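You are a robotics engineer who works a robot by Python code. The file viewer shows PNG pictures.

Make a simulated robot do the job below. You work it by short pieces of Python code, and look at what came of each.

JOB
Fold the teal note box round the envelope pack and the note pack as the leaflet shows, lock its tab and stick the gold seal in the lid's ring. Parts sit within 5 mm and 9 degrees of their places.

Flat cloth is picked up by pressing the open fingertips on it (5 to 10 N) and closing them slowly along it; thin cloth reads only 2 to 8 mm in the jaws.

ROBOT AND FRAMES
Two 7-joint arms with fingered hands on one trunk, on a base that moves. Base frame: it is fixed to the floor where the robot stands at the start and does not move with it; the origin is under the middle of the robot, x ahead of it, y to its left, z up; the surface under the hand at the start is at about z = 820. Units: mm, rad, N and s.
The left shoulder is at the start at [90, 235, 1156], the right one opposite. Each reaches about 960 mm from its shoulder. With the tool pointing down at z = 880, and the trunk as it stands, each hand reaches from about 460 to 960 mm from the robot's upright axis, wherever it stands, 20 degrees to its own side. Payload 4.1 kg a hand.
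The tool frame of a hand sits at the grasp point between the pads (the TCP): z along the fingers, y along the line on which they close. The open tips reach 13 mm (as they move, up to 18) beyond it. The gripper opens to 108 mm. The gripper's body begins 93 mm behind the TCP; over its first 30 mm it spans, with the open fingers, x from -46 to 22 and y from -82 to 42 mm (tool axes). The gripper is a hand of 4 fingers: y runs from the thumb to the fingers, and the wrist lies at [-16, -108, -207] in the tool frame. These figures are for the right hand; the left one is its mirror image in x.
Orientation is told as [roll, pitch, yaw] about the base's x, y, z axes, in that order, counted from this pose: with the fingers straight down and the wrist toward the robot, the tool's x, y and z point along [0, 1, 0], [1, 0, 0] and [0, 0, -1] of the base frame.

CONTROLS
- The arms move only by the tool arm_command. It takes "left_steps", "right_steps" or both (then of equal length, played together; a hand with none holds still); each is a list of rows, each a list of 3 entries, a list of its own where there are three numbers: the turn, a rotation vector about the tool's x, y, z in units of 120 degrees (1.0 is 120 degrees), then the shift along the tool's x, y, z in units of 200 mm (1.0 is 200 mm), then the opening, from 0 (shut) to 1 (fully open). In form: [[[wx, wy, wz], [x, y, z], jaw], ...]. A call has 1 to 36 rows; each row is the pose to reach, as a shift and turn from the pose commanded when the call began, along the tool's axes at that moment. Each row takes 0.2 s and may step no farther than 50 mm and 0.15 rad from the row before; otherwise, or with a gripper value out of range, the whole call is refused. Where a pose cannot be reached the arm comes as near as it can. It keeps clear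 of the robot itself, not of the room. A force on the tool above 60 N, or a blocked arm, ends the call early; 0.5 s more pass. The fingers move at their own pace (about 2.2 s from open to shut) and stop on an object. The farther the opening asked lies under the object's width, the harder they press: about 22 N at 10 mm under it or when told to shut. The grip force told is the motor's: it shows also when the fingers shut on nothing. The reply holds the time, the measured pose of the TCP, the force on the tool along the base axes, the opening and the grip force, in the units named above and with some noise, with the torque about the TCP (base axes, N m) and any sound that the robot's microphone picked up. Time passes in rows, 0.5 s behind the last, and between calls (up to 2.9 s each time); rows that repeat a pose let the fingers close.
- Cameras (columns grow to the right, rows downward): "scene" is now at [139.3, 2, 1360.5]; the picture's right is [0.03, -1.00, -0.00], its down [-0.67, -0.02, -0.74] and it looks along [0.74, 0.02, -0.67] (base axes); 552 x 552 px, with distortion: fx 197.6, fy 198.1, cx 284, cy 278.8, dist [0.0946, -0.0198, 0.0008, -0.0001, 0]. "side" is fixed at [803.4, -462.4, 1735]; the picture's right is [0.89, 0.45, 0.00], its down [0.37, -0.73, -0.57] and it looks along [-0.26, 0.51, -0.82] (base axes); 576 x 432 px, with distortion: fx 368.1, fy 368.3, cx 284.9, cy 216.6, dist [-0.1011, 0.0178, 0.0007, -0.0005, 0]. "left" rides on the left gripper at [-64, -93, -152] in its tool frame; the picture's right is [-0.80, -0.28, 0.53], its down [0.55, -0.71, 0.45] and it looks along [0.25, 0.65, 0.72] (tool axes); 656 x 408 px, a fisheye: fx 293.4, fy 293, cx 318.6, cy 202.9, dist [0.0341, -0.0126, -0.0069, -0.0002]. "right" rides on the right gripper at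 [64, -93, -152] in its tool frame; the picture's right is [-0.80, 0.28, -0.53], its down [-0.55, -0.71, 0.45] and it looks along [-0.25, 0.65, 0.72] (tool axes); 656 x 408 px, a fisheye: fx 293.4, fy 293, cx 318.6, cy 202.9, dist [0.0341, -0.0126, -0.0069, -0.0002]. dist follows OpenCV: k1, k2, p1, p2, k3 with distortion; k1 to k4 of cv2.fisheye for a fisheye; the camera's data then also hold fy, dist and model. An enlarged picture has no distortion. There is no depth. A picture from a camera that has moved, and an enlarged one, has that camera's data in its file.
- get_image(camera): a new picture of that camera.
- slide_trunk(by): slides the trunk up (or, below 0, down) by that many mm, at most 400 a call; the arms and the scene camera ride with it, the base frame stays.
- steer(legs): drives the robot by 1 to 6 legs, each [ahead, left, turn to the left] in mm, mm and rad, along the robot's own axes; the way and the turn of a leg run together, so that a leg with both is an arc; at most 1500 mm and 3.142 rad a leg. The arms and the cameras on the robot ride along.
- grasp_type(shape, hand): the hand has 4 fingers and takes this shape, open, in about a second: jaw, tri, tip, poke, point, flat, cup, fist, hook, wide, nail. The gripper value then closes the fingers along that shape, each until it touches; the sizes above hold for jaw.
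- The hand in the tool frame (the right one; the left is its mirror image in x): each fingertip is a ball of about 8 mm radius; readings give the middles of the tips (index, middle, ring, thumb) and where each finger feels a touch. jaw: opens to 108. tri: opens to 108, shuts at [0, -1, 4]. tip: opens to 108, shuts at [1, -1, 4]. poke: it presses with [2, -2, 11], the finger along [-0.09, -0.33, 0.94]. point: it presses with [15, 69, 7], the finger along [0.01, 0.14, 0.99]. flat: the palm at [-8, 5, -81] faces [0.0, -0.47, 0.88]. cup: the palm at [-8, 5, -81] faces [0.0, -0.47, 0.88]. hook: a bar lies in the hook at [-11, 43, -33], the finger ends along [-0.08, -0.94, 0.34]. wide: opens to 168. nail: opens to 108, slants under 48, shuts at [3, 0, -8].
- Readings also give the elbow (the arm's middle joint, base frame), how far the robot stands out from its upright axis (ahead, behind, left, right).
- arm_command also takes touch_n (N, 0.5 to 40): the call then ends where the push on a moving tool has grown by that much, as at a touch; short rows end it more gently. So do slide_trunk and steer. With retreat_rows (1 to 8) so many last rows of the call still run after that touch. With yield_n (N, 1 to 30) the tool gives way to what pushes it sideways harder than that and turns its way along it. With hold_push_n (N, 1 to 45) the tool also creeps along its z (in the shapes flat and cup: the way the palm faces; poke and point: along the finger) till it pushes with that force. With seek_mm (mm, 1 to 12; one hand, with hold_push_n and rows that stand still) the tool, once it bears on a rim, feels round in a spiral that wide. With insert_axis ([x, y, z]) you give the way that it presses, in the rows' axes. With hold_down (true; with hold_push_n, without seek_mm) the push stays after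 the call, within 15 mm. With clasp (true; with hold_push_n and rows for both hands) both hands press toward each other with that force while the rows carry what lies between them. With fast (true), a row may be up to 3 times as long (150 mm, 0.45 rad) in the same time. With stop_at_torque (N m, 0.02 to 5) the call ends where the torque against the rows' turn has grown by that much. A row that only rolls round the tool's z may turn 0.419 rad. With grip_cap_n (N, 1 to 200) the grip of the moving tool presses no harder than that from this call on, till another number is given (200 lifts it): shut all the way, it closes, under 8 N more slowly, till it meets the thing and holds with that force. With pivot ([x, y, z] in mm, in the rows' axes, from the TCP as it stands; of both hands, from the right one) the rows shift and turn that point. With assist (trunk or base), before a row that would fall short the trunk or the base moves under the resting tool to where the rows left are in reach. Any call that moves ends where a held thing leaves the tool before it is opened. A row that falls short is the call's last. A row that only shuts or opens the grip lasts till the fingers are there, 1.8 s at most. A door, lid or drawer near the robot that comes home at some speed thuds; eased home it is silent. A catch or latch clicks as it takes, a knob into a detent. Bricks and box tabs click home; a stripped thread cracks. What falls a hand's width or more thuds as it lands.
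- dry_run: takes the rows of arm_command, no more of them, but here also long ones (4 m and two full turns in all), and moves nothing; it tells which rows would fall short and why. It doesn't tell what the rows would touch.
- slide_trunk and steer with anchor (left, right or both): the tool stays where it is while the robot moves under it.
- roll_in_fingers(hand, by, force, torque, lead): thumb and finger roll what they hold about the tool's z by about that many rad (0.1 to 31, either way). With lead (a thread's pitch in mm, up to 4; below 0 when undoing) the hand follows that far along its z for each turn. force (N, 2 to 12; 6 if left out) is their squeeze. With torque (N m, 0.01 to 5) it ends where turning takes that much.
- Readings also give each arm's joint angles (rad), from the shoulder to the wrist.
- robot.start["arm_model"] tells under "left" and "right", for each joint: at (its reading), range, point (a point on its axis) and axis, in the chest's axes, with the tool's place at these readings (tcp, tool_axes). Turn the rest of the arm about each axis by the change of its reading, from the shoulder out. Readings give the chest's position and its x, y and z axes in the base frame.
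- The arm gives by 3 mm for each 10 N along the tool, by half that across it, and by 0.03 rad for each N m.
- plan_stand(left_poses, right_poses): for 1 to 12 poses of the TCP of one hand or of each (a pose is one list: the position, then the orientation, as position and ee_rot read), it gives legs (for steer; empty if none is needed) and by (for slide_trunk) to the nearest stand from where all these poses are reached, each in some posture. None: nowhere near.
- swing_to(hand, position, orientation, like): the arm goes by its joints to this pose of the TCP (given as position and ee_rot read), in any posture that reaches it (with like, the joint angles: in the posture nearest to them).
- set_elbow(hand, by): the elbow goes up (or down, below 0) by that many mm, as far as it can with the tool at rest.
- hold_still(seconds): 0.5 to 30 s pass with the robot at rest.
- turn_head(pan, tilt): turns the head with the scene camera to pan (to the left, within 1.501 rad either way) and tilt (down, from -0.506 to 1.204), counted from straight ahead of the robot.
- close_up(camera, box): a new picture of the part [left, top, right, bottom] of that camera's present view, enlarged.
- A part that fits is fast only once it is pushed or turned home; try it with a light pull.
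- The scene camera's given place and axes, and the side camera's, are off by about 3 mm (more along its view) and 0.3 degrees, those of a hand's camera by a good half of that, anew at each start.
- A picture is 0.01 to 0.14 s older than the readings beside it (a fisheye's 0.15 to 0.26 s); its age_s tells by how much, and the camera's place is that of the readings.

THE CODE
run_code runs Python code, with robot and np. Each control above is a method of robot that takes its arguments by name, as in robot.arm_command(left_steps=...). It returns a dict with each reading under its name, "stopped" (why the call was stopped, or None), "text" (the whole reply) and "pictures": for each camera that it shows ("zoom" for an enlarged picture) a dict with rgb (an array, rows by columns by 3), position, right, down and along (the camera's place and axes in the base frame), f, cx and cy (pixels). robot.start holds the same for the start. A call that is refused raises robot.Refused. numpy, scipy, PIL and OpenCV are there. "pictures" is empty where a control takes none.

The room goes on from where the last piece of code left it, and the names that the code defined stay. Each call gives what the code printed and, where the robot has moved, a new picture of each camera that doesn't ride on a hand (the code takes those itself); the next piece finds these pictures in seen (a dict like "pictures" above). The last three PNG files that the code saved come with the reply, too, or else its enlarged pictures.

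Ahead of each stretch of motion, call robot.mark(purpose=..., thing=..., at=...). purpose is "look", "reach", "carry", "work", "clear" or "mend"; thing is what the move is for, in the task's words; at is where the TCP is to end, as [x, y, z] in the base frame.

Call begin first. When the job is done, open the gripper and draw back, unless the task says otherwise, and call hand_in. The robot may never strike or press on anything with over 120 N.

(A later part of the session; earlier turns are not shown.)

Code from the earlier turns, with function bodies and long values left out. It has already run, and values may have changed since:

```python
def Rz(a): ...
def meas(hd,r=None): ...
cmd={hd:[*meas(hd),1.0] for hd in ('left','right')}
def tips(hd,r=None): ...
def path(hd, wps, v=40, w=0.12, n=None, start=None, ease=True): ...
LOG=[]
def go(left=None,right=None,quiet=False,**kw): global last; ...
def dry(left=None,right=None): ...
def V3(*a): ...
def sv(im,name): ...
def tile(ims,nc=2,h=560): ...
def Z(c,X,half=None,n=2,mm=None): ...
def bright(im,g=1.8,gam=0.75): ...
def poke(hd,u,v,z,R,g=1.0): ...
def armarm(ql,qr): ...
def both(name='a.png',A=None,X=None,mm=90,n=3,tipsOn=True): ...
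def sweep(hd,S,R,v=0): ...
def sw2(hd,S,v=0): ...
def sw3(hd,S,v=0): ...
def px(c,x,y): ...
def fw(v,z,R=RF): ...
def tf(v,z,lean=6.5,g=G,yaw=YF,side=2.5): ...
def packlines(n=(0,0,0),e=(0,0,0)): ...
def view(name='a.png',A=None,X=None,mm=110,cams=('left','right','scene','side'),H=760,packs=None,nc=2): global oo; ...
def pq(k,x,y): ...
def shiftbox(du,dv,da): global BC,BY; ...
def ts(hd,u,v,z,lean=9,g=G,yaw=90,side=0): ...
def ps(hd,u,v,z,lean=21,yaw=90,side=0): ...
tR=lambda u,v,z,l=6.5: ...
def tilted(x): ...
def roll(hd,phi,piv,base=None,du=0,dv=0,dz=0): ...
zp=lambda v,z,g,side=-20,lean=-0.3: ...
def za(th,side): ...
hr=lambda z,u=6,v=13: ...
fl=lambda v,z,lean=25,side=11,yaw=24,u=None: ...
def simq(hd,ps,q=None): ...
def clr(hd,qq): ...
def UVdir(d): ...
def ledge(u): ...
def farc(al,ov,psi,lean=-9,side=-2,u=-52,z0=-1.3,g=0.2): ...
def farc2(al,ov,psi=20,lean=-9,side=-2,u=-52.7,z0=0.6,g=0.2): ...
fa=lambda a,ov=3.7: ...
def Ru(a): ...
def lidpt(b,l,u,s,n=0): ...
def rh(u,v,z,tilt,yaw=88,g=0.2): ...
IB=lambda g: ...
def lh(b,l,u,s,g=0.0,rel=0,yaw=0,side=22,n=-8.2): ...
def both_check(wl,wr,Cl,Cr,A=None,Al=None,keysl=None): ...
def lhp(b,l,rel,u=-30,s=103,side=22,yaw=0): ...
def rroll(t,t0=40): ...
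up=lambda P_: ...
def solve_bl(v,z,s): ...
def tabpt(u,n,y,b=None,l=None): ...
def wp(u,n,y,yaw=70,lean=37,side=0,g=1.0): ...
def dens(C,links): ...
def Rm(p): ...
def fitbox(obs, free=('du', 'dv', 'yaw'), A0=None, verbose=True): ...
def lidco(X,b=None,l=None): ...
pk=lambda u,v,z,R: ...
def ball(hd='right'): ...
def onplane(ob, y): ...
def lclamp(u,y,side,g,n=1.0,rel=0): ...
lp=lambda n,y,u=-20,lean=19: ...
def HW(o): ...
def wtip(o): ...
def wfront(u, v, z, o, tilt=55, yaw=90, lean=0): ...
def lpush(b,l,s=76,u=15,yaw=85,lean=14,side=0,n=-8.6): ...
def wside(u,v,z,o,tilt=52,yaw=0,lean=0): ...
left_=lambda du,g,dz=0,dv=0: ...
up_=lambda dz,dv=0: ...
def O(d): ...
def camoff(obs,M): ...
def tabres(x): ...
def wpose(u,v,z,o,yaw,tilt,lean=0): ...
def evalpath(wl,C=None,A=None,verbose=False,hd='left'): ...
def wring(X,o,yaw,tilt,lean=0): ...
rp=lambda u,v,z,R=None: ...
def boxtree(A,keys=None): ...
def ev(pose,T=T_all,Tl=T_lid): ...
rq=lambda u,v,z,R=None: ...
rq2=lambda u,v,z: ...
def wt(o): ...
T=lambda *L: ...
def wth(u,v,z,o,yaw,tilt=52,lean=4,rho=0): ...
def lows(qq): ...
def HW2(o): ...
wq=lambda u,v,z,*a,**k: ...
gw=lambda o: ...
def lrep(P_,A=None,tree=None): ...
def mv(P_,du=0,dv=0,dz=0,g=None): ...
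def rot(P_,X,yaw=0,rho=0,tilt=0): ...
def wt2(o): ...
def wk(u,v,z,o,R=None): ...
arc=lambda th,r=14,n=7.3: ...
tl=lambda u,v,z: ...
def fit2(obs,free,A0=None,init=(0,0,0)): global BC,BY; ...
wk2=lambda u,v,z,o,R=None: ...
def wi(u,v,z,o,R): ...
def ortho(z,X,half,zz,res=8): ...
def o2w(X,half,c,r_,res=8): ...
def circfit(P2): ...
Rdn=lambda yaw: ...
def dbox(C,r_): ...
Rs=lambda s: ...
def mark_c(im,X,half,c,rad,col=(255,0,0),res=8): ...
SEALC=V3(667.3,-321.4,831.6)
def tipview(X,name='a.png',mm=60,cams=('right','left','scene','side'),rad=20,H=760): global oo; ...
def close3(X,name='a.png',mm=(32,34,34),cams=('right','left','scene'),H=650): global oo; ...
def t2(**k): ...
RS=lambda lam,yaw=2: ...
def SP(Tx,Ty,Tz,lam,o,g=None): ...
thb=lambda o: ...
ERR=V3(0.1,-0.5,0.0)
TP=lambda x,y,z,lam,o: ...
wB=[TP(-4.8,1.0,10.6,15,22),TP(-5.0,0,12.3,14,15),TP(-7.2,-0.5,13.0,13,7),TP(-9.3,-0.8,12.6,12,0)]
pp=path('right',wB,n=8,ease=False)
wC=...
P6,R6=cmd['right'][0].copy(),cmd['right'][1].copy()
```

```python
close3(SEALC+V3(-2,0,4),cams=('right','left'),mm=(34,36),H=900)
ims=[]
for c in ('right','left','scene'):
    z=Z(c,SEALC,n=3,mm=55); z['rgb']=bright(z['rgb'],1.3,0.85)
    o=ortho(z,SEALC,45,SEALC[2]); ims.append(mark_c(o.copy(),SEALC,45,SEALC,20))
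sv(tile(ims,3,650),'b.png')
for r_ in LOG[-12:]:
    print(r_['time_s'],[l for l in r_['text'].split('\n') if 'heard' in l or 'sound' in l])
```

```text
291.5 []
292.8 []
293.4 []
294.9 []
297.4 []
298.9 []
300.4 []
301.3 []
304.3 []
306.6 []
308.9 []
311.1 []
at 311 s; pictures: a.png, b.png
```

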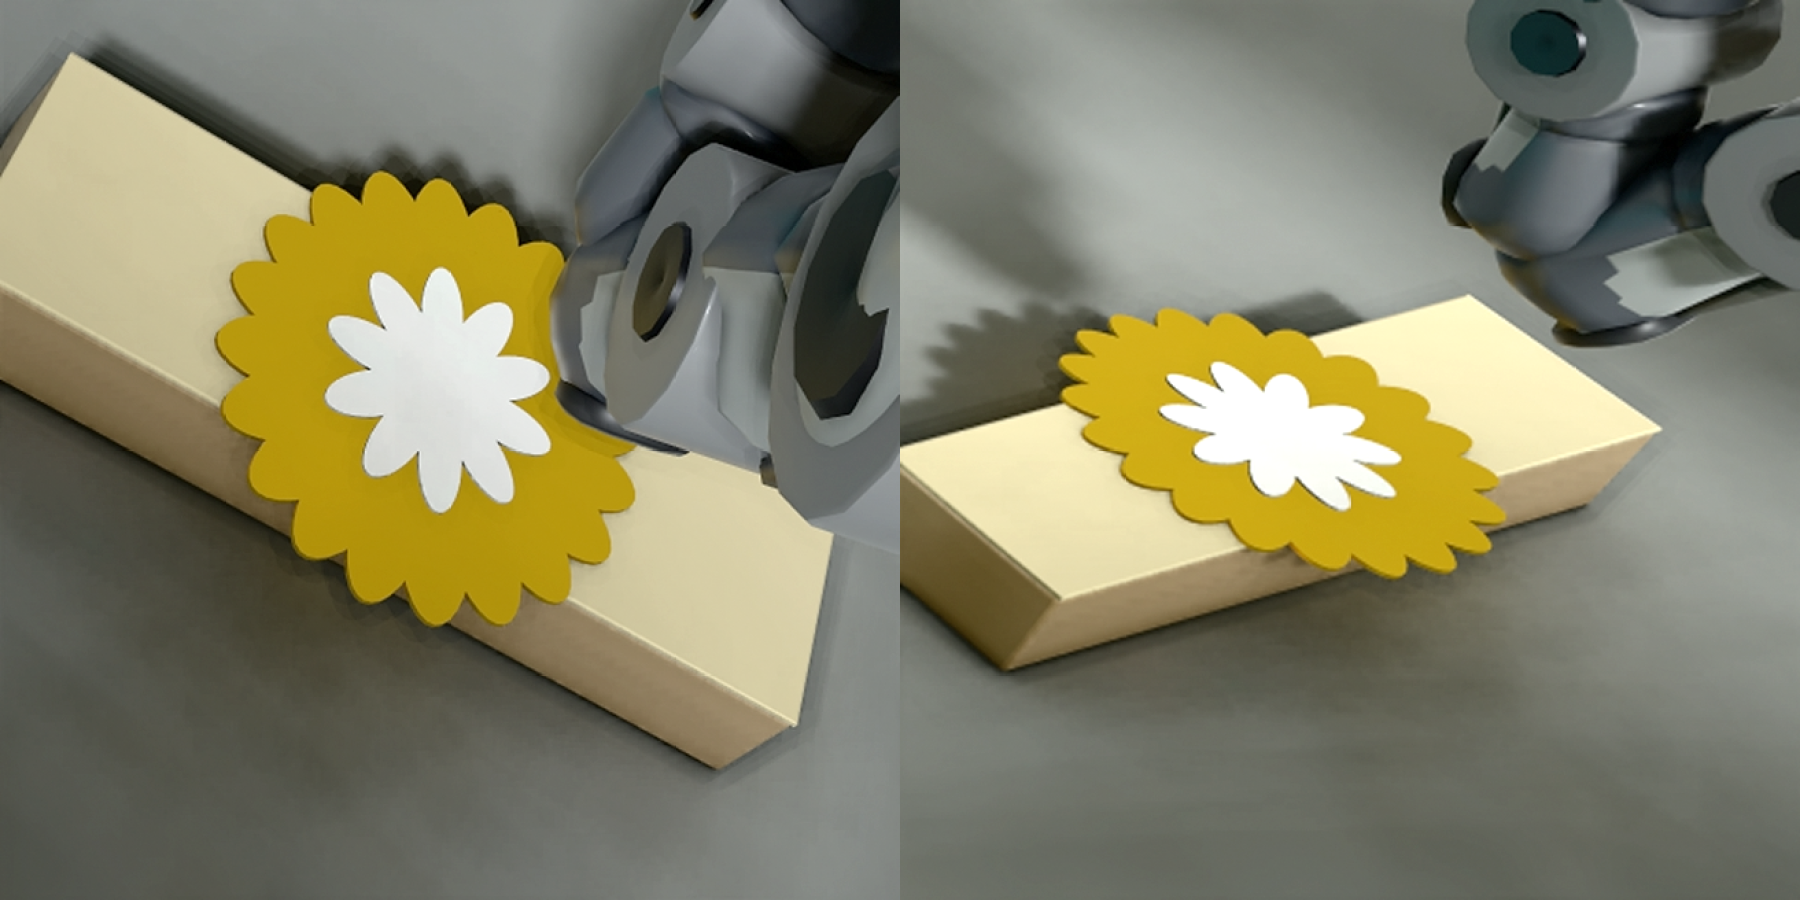

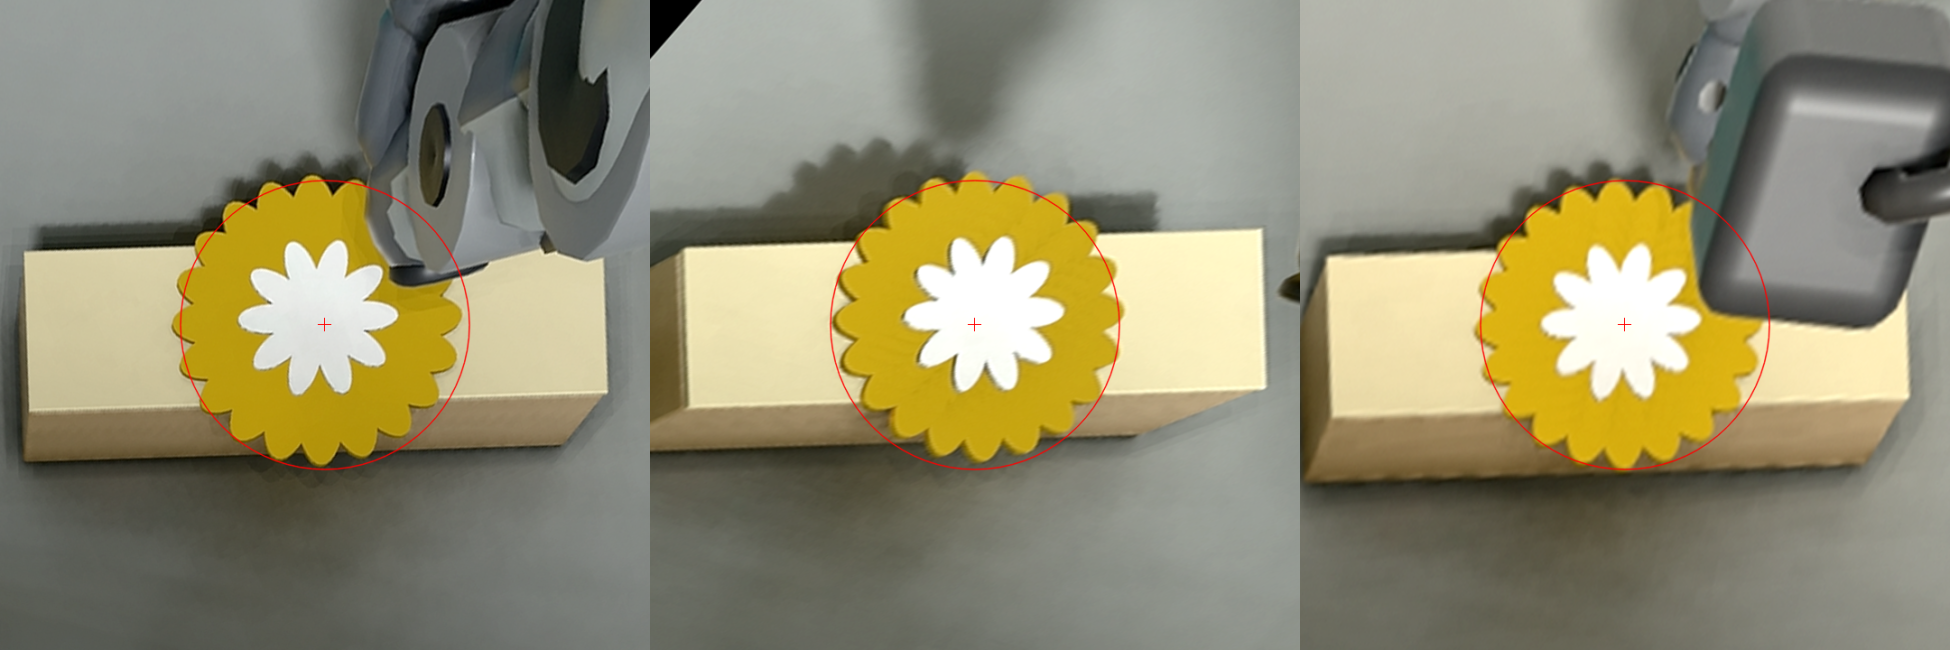

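```python
ERR=V3(0.3,-0.5,0.3)
w0=[TP(-8,6,28,20,22),TP(-10.5,9.6,14.3,24,28)]
wD=[TP(-6.4,9.2,13.6,24,22),TP(-6.4,8.5,13.7,24,15),TP(-8.8,7.9,12.5,24,7),TP(-10.2,7.1,10.8,24,0)]
p0_=path('right',w0,v=10,w=0.06); pp=p0_+path('right',wD,n=8,ease=False,start=list(p0_[-1]))
dry(right=pp)
robot.mark(purpose='mend',thing='gold seal',at=wD[-1][0].round(1).tolist())
r=go(right=pp+[pp[-1]],grip_cap_n=12)
def rep(): print(((tips('right')-SEALC)@Rz(2)).round(1)[[0,3]].tolist(),'TCP',((meas('right')[0]-SEALC)@Rz(2)).round(1))
rep()
close3(SEALC+V3(-6,4,6),cams=('right','left'),mm=(30,32),H=900)
```

```text
every row is in reach
right fingertips at the last pose, as now bent (base frame): [[651.0, -307.0, 840.0], [628.0, -324.0, 897.0], [623.0, -342.0, 904.0], [648.0, -313.0, 836.0]]
t 315.2 stopped: None
right p [654.9, -312.2, 843.7] rpy [  0.2 -24.2   2. ] F [-0.2, 2.5, 3.7] open 13.2 grip 0.0 elb [418.0, -652.7, 1095.0]
   tips [[2.4, 7.6, 2.6], [-9.2, -2.7, -61.8], [-27.2, -4.8, -70.4], [1.7, -9.3, 1.0]] err [-1.7  2.   1.6] 0.29 q [0.935, 1.286, -1.669, 2.416, -0.236, -1.34, 1.95]
  > right_touch: [-, -, -, [-2.5, -10.3, 7.9]]
  > right joints allow a turn about the tool's z of: [1.047, -6.109]
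[[-4.1, 12.0, 12.9], [-20.1, 11.3, 7.4]] TCP [-12.1   9.6  12.1]
at 316 s; pictures: scene, side, a.png
```

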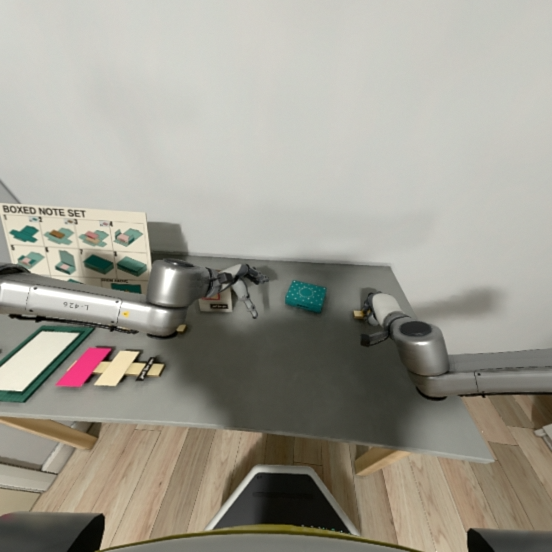

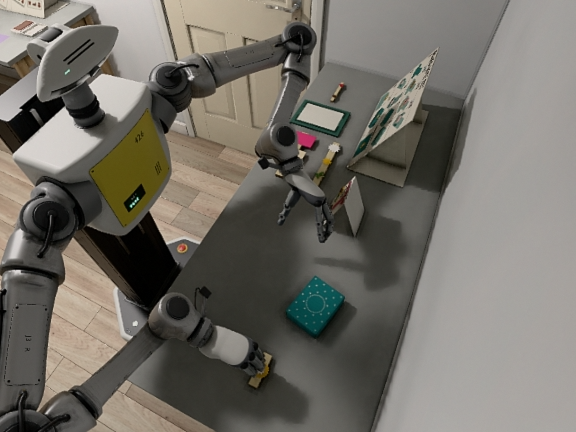

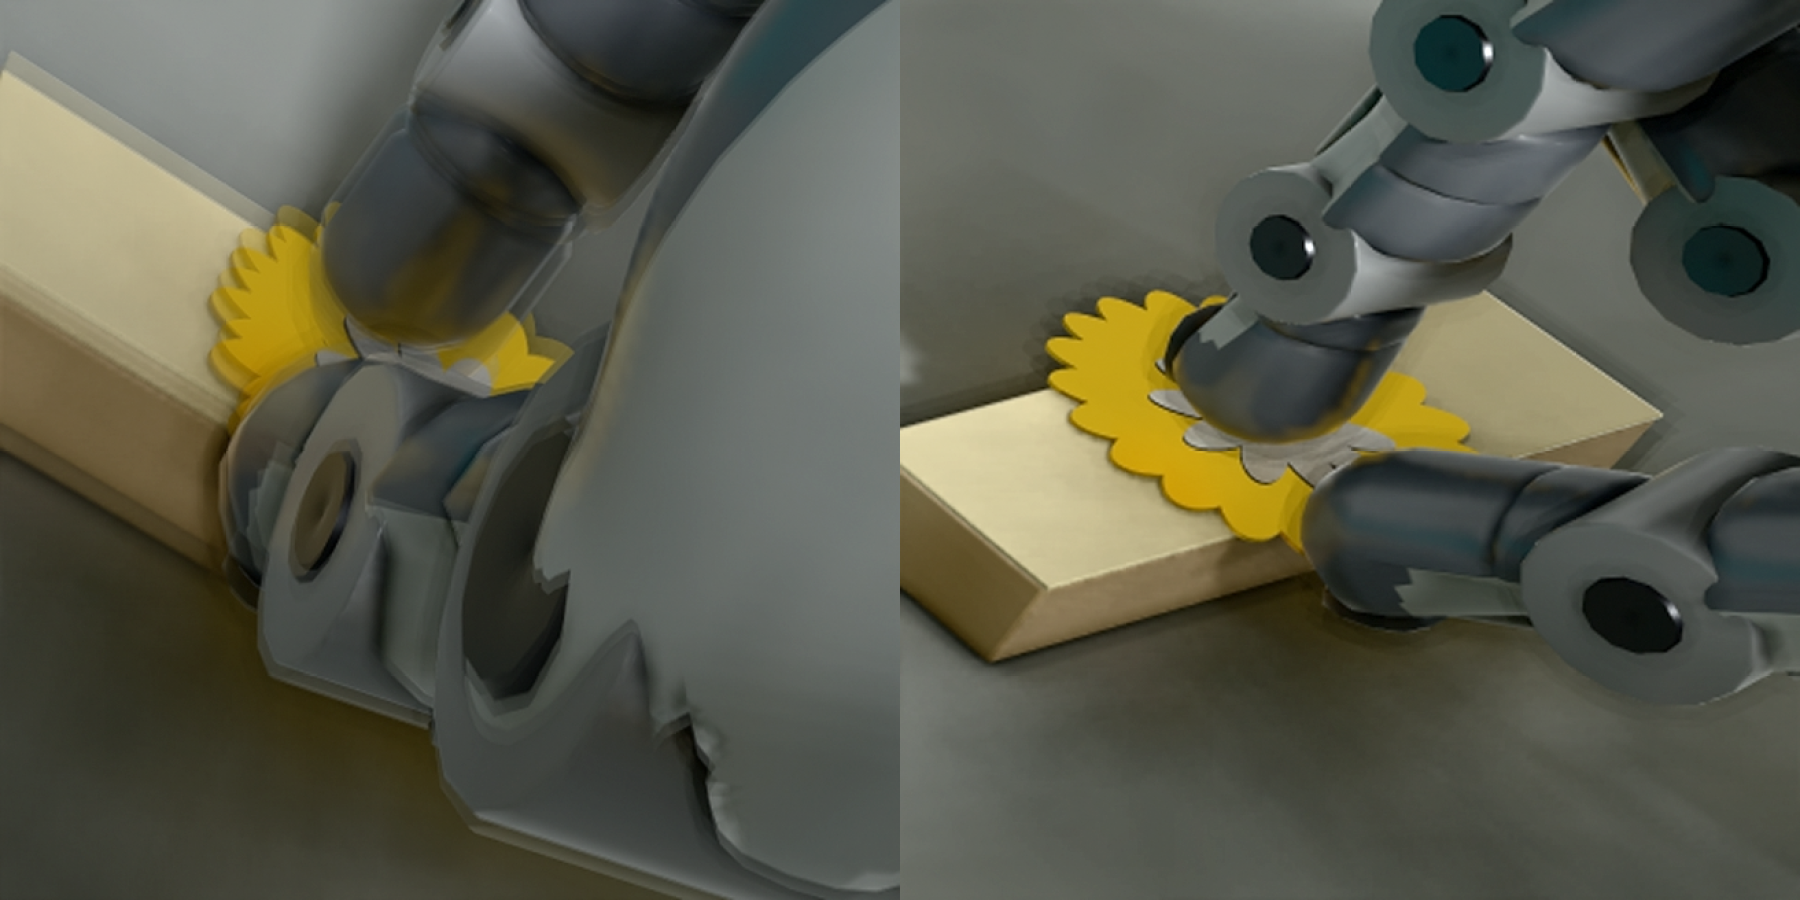

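```python
close3(SEALC+V3(-6,4,6),cams=('right','left'),mm=(30,32),H=900)
r=robot.get_image(camera='side'); print(r.keys())
print(robot.dry_run(right_steps=[[[0,0,0],[0,0,0],0]])['text'])
```

```text
dict_keys(['stopped', 'text', 'taken', 'pictures'])
every row is in reach
right fingertips at the last pose, as now bent (base frame): [[664.0, -312.0, 841.0], [631.0, -324.0, 888.0], [625.0, -342.0, 895.0], [647.0, -314.0, 837.0]]
at 316 s; pictures: scene, side, a.png
```

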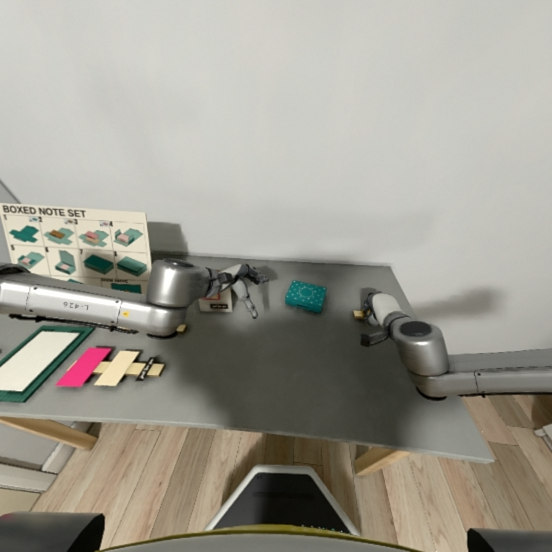

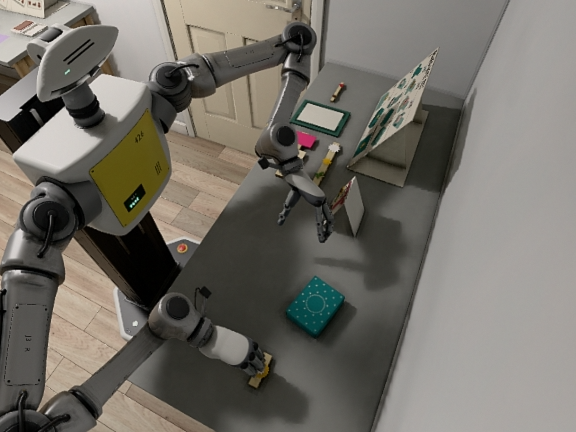

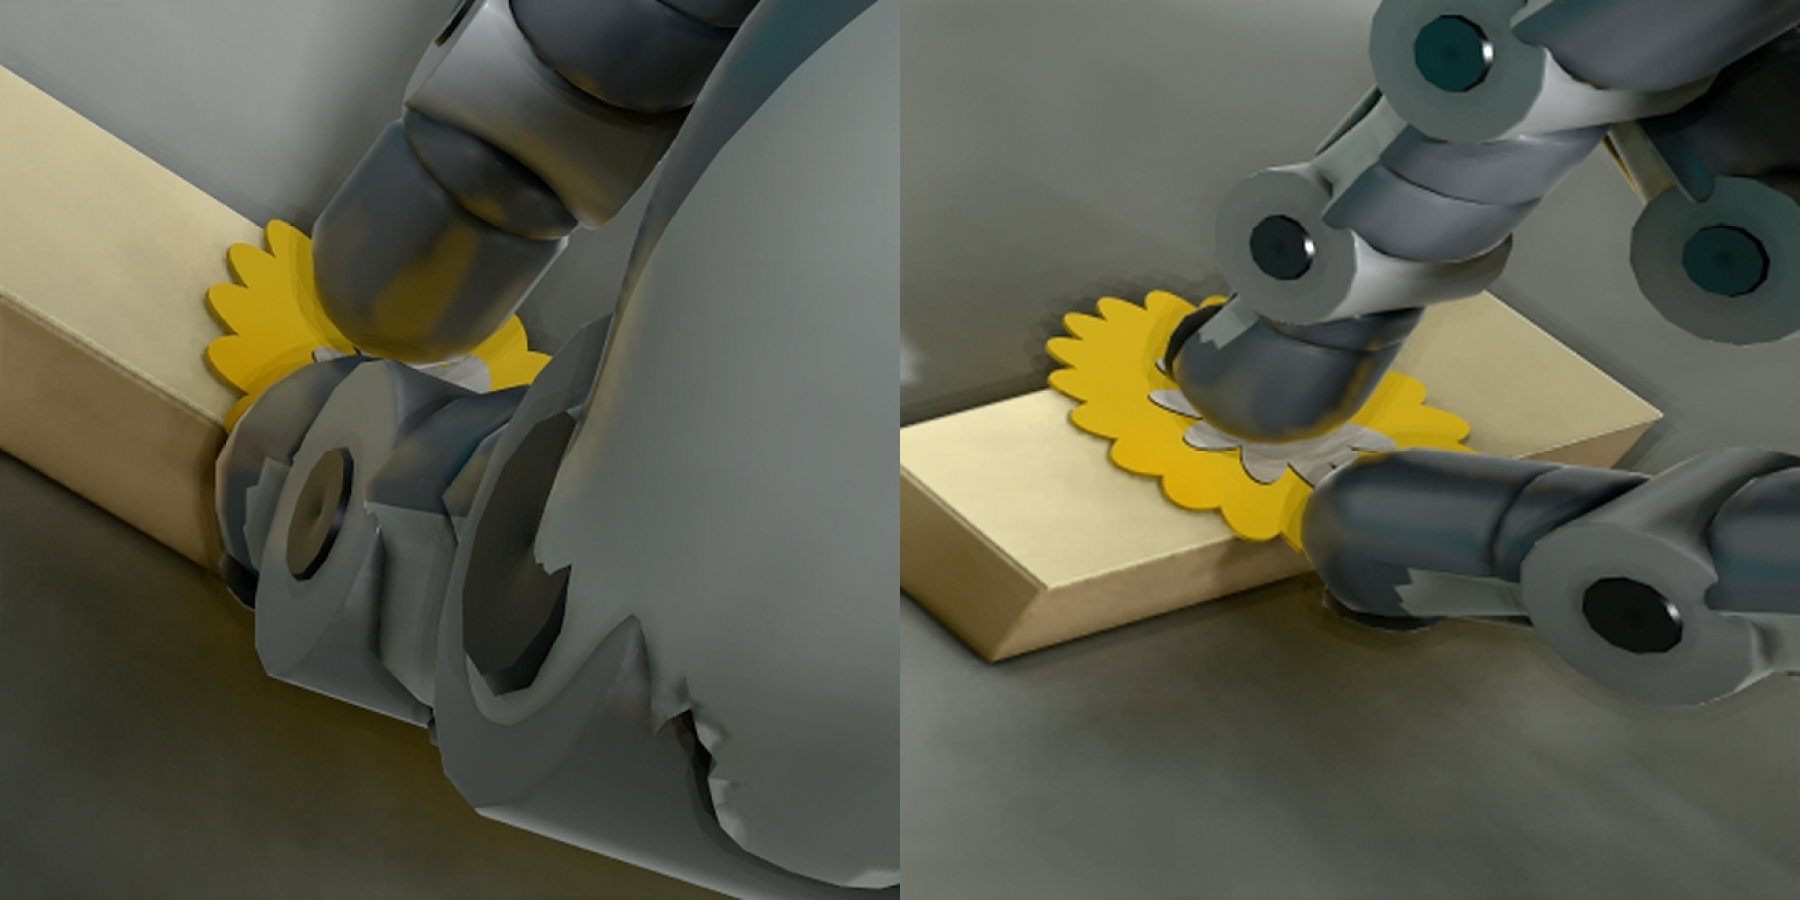

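```python
P7,R7=cmd['right'][0].copy(),cmd['right'][1].copy()
robot.mark(purpose='work',thing='gold seal',at=(P7+V3(-1,1,-6)).round(1).tolist())
r=go(right=[(P7+V3(-1,1,-6)*k/6,R7,13/108) for k in range(1,7)],touch_n=10)
rep()
close3(SEALC+V3(-6,4,6),cams=('right','left'),mm=(30,32),H=900)
```

```text
t 317.4 stopped: stopped in row 6 (right hand): the force on the tool changed by as much as was asked; the commanded pose now lies on the row's line, as far along as the tool got
right p [653.8, -314.3, 843.8] rpy [  0.1 -24.2   2. ] F [0.3, 0.8, 1.1] open 14.5 grip 0.0 elb [418.9, -652.8, 1096.2]
   tips [[0.9, 14.4, 4.1], [-9.3, -4.2, -51.0], [-27.7, -6.5, -60.1], [-1.8, -24.2, 4.3]] err [0. 0. 0.] 0.0 q [0.948, 1.288, -1.684, 2.414, -0.237, -1.34, 1.957]
  > right_touch: [-, -, -, [2.4, -29.2, 14.5]]
  > right joints allow a turn about the tool's z of: [1.047, -6.109]
  > stopped in row 6 (right hand): the force on the tool changed by as much as was asked; the commanded pose now lies on the row's line, as far along as the tool got
[[1.6, 8.5, 14.4], [-33.5, 5.8, -1.7]] TCP [-13.2   7.6  12.2]
at 317 s; pictures: scene, side, a.png
```

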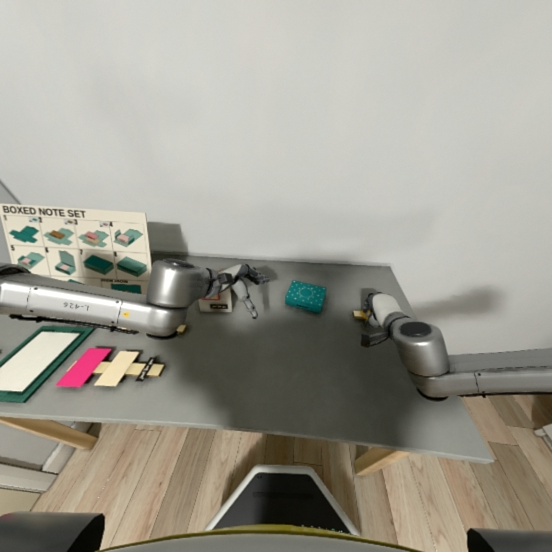

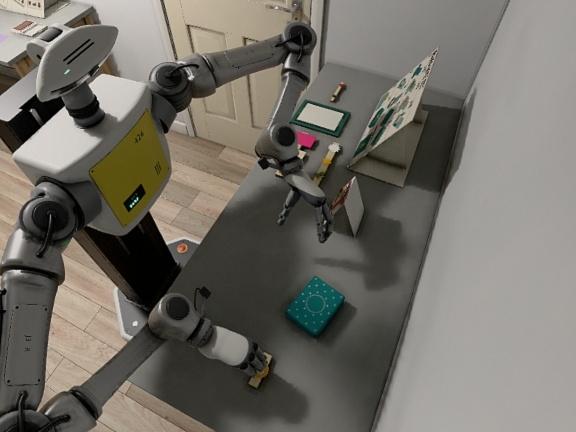

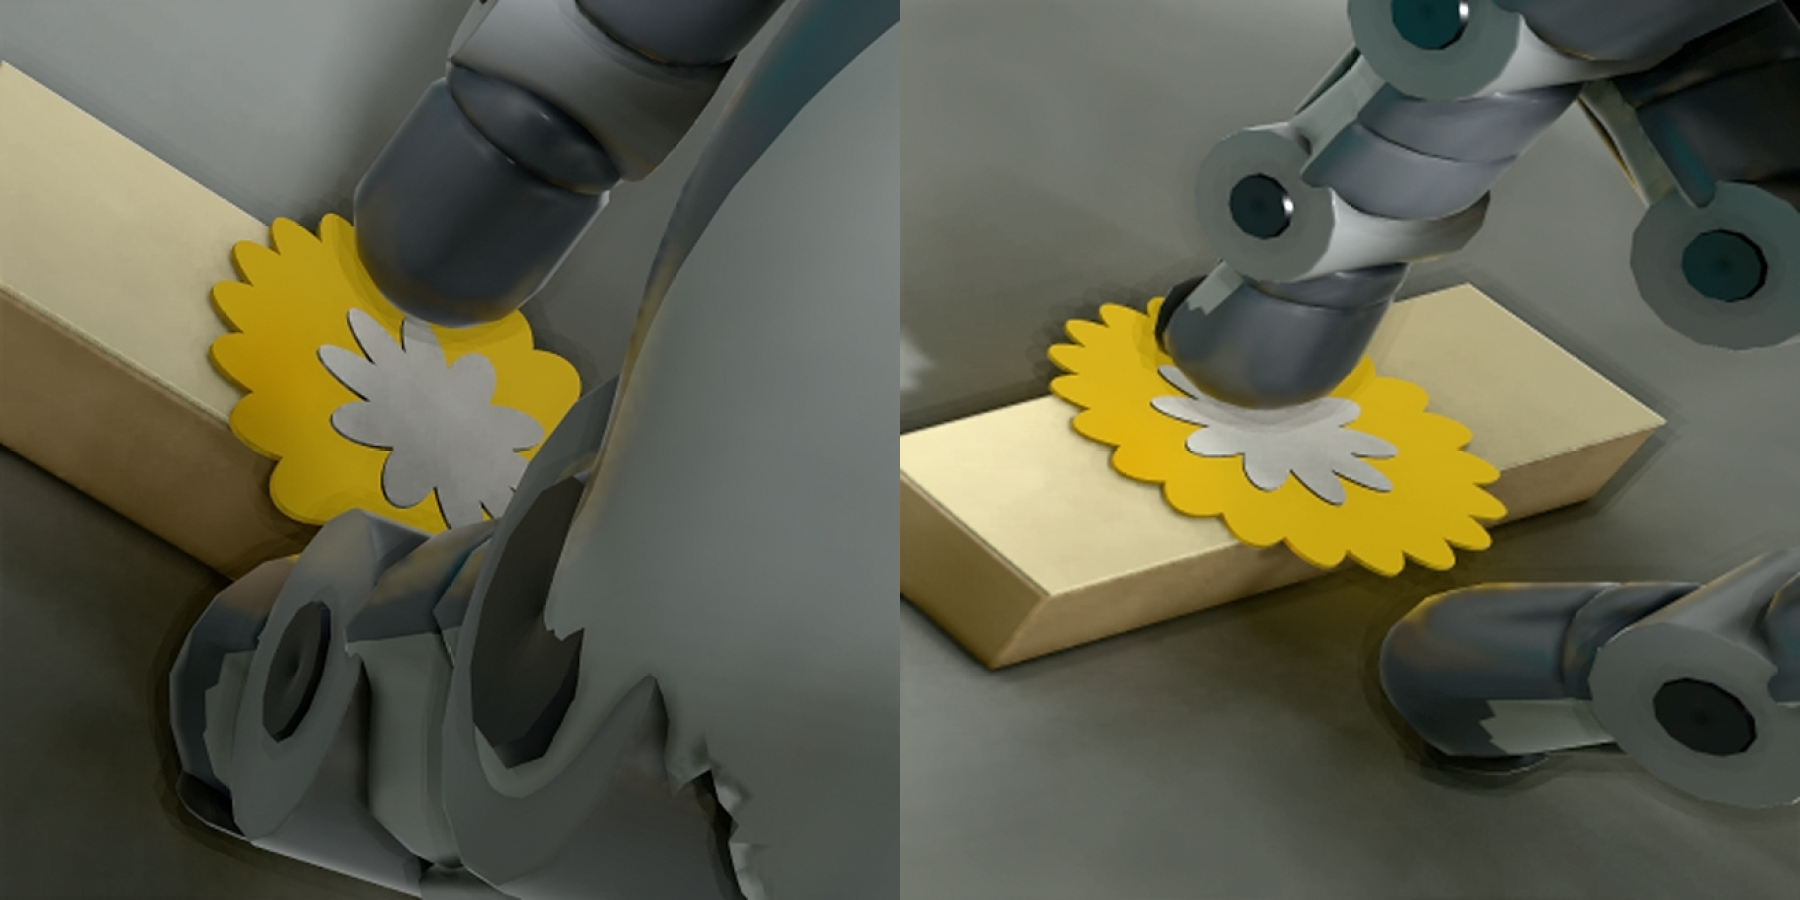

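```python
ERR=V3(0.0,0.0,0.0)
wE=[TP(-12.3,9,13.6,24,26),TP(-8,9.9,13.5,24,26),TP(-5,10,14,24,26),TP(-2.8,10,15.8,24,26)]
robot.mark(purpose='reach',thing='gold seal',at=wE[-1][0].round(1).tolist())
r=go(right=path('right',wE,n=7,ease=False),grip_cap_n=12)
rep()
close3(SEALC+V3(-6,4,6),cams=('right','left'),mm=(30,32),H=900)
```

```text
t 319.3 stopped: None
right p [664.5, -310.3, 847.1] rpy [  0.1 -24.1   2. ] F [-3.5, 0.5, 1.6] open 28.7 grip 0.1 elb [421.1, -648.1, 1096.8]
   tips [[-0.6, 20.0, 4.1], [-9.3, -4.2, -51.0], [-27.7, -6.5, -60.1], [-1.6, -25.2, 3.4]] err [ 0.3  1.2 -0.3] 0.17 q [0.963, 1.279, -1.669, 2.398, -0.204, -1.33, 1.944]
  > right_touch: [-, -, -, [-4.7, -21.7, 7.9]]
  > right joints allow a turn about the tool's z of: [1.047, -6.109]
[[17.5, 10.6, 19.9], [-24.0, 9.6, 2.1]] TCP [-2.4 11.2 15.5]
at 319 s; pictures: scene, side, a.png
```

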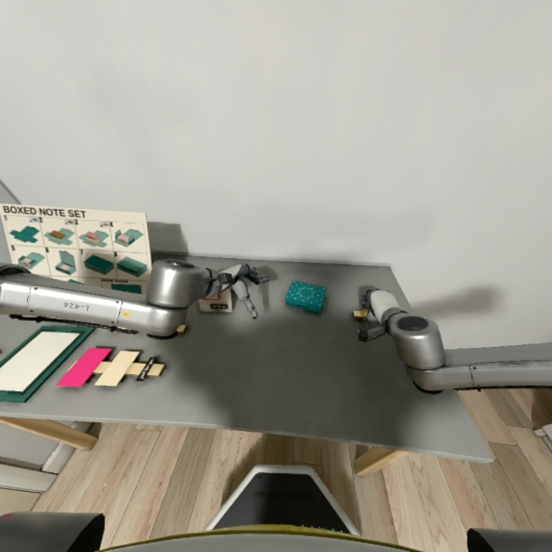

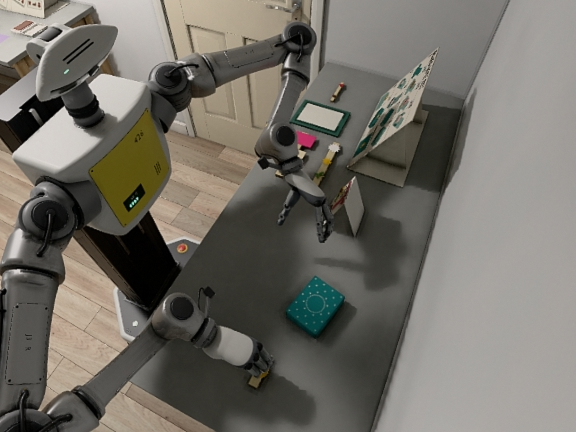

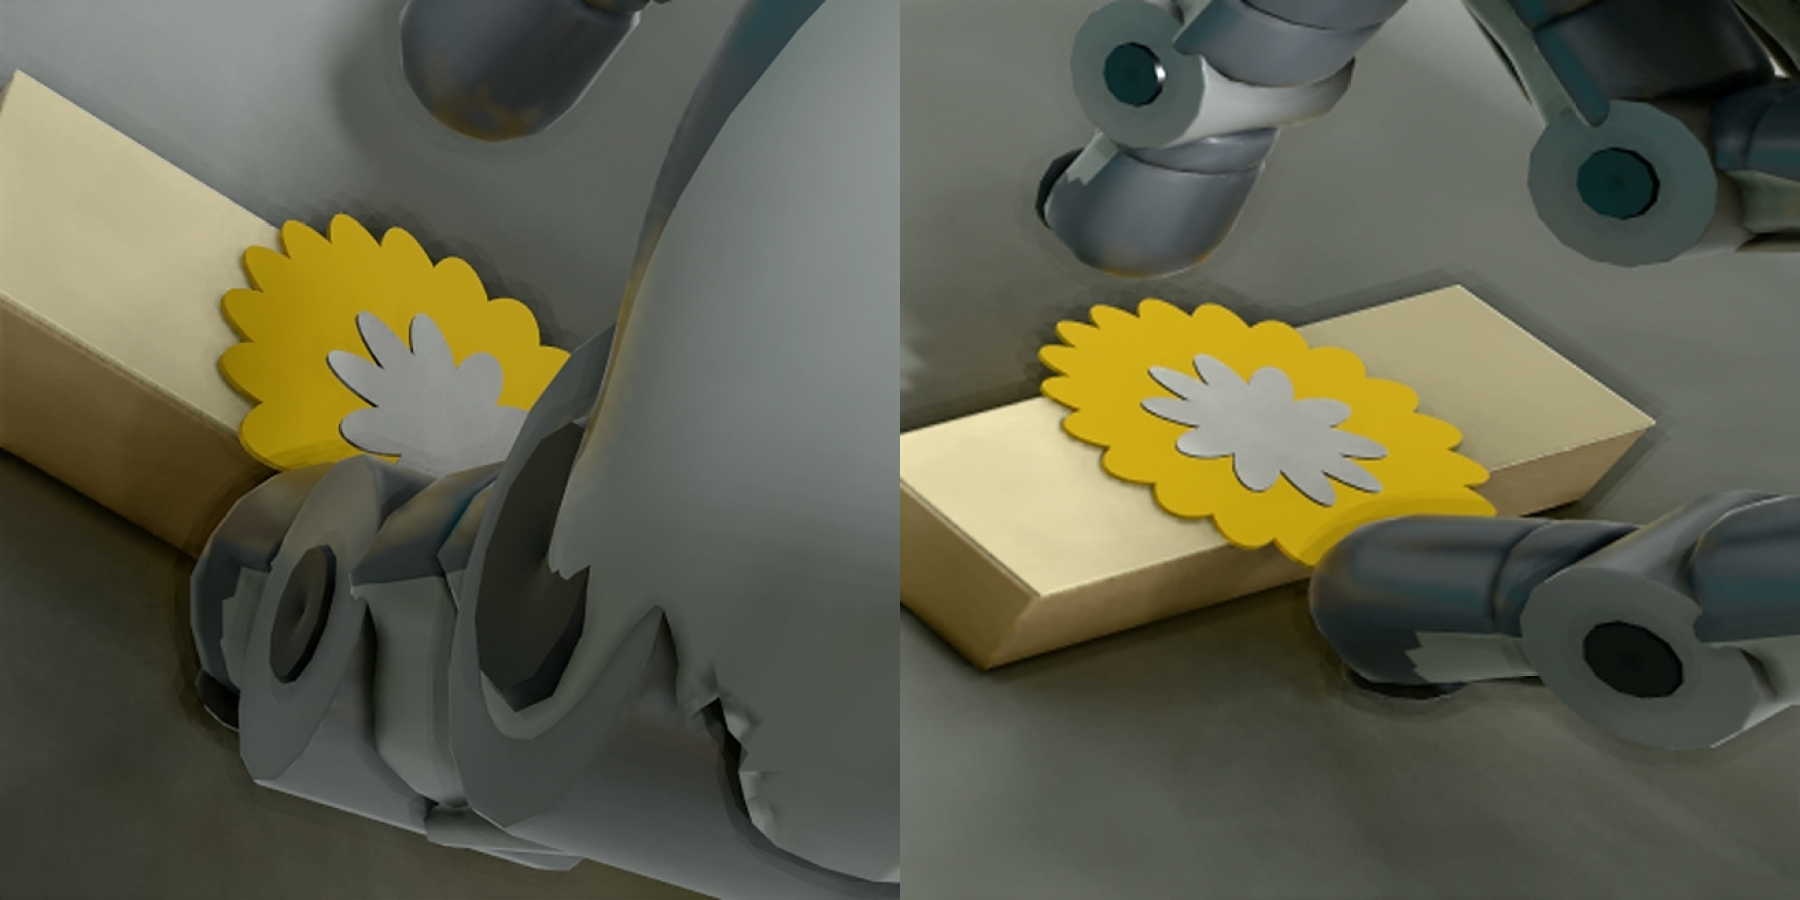

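```python
wE=[TP(-3.2,10,16.8,24,26),TP(-3.4,10,18,24,26),TP(-3.2,10,19.2,24,26),TP(-2.6,10,20.3,24,26)]
robot.mark(purpose='work',thing='gold seal',at=wE[-1][0].round(1).tolist())
r=go(right=wE,grip_cap_n=12)
rep()
close3(SEALC+V3(-6,4,6),cams=('right','left'),mm=(30,32),H=900)
```

```text
t 320.5 stopped: None
right p [664.2, -309.4, 852.8] rpy [  0.2 -23.9   1.9] F [-3.0, 2.5, 0.3] open 27.3 grip 0.0 elb [423.9, -647.1, 1101.6]
   tips [[-0.6, 20.0, 4.1], [-9.3, -4.2, -51.0], [-27.7, -6.5, -60.1], [-1.2, -21.2, 2.7]] err [-0.2  2.1  0.9] 0.19 q [0.969, 1.285, -1.662, 2.405, -0.19, -1.328, 1.939]
  > right_touch: [-, -, -, [-6.3, -22.9, 10.1]]
  > right joints allow a turn about the tool's z of: [1.047, -6.109]
[[17.3, 11.5, 25.6], [-21.0, 10.9, 10.1]] TCP [-2.7 12.1 21.2]
at 321 s; pictures: scene, side, a.png
```

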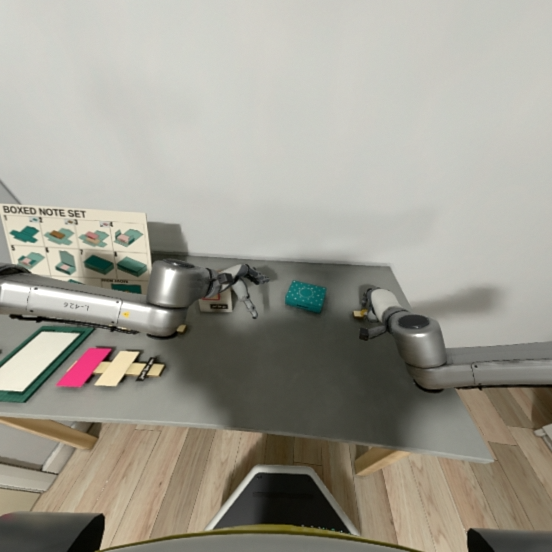

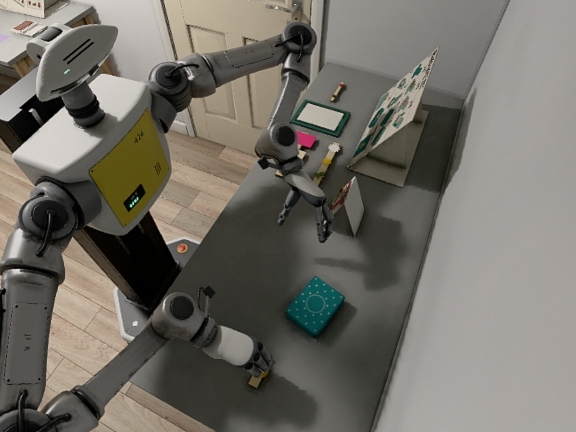

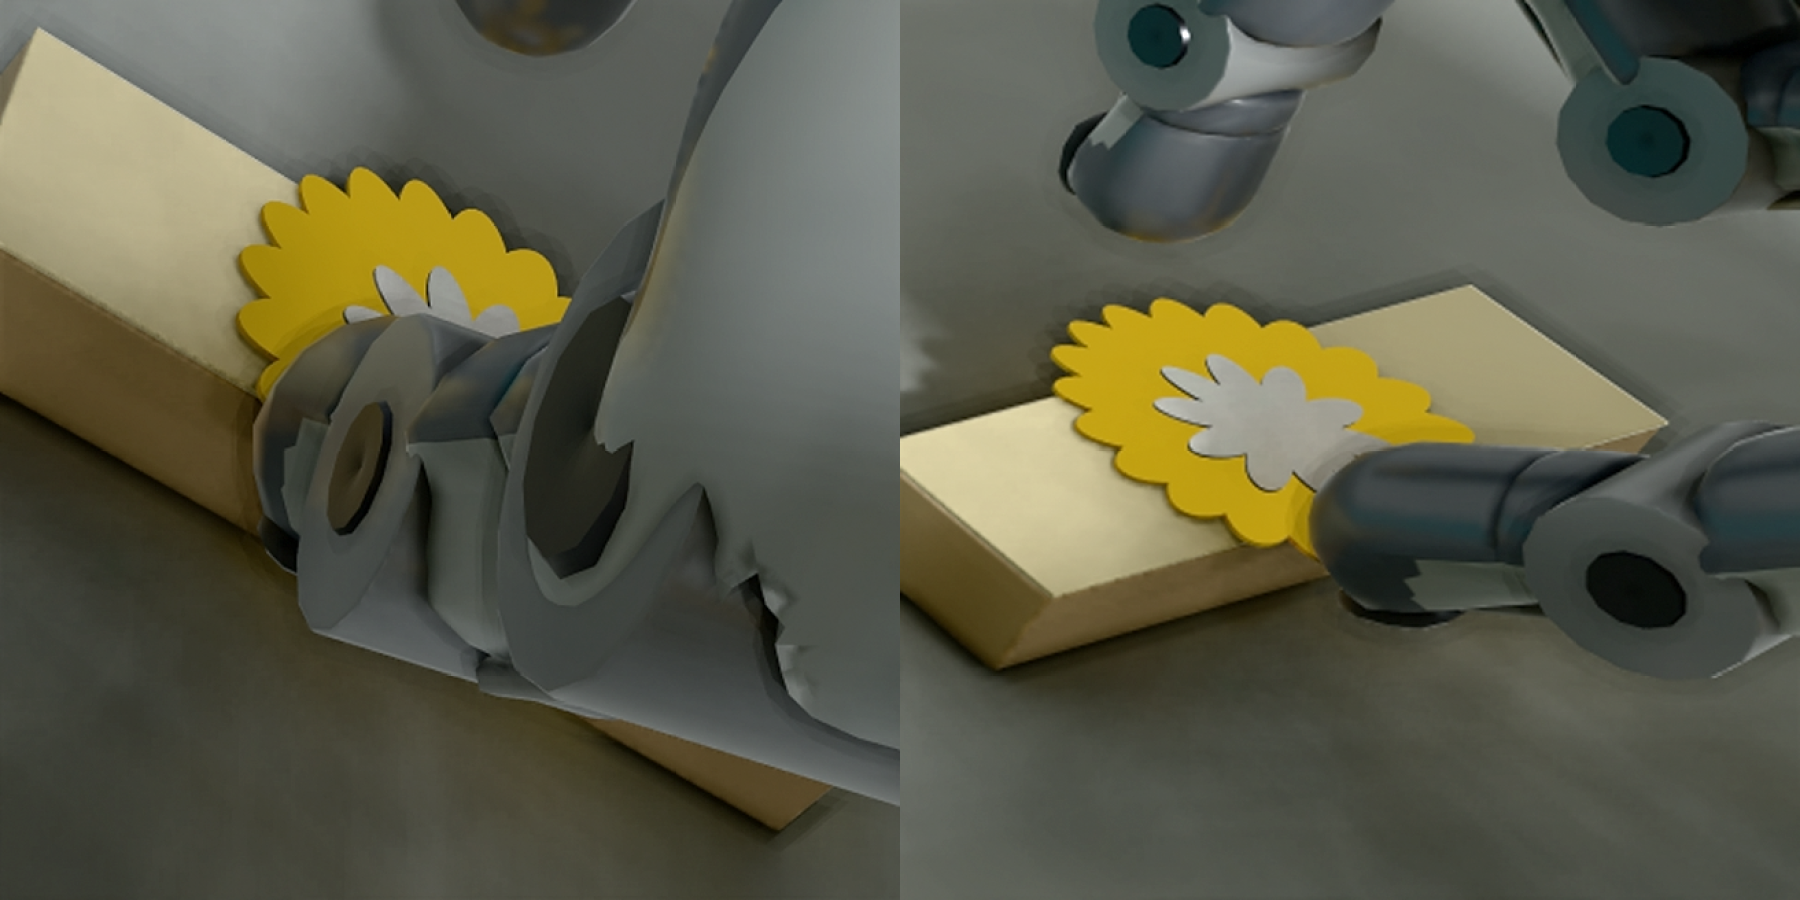

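```python
wF=[TP(-4,11,25.5,22,24),TP(0.5,3,22,6,18),TP(1.5,-0.6,16.5,-5,16)]
robot.mark(purpose='mend',thing='gold seal',at=wF[-1][0].round(1).tolist())
r=go(right=path('right',wF,v=6,w=0.08),grip_cap_n=200)
rep()
close3(SEALC+V3(0,0,6),cams=('right','left'),mm=(34,36),H=900)
```

```text
t 322.7 stopped: None
right p [669.4, -322.3, 847.9] rpy [0.  5.  1.9] F [-0.3, -0.6, -0.1] open 18.7 grip 0.0 elb [444.5, -636.3, 1167.6]
   tips [[0.0, 16.2, 4.5], [-9.3, -4.2, -51.0], [-27.3, -8.1, -60.2], [-0.8, -17.1, 2.3]] err [ 0.6 -0.4 -0.2] 0.11 q [1.25, 1.33, -1.628, 2.344, 0.672, -1.121, 1.637]
  > right joints allow a turn about the tool's z of: [1.571, -0.873]
[[17.8, -1.0, 10.4], [-15.2, -1.7, 15.5]] TCP [ 2.1 -1.  16.3]
at 323 s; pictures: scene, side, a.png
```

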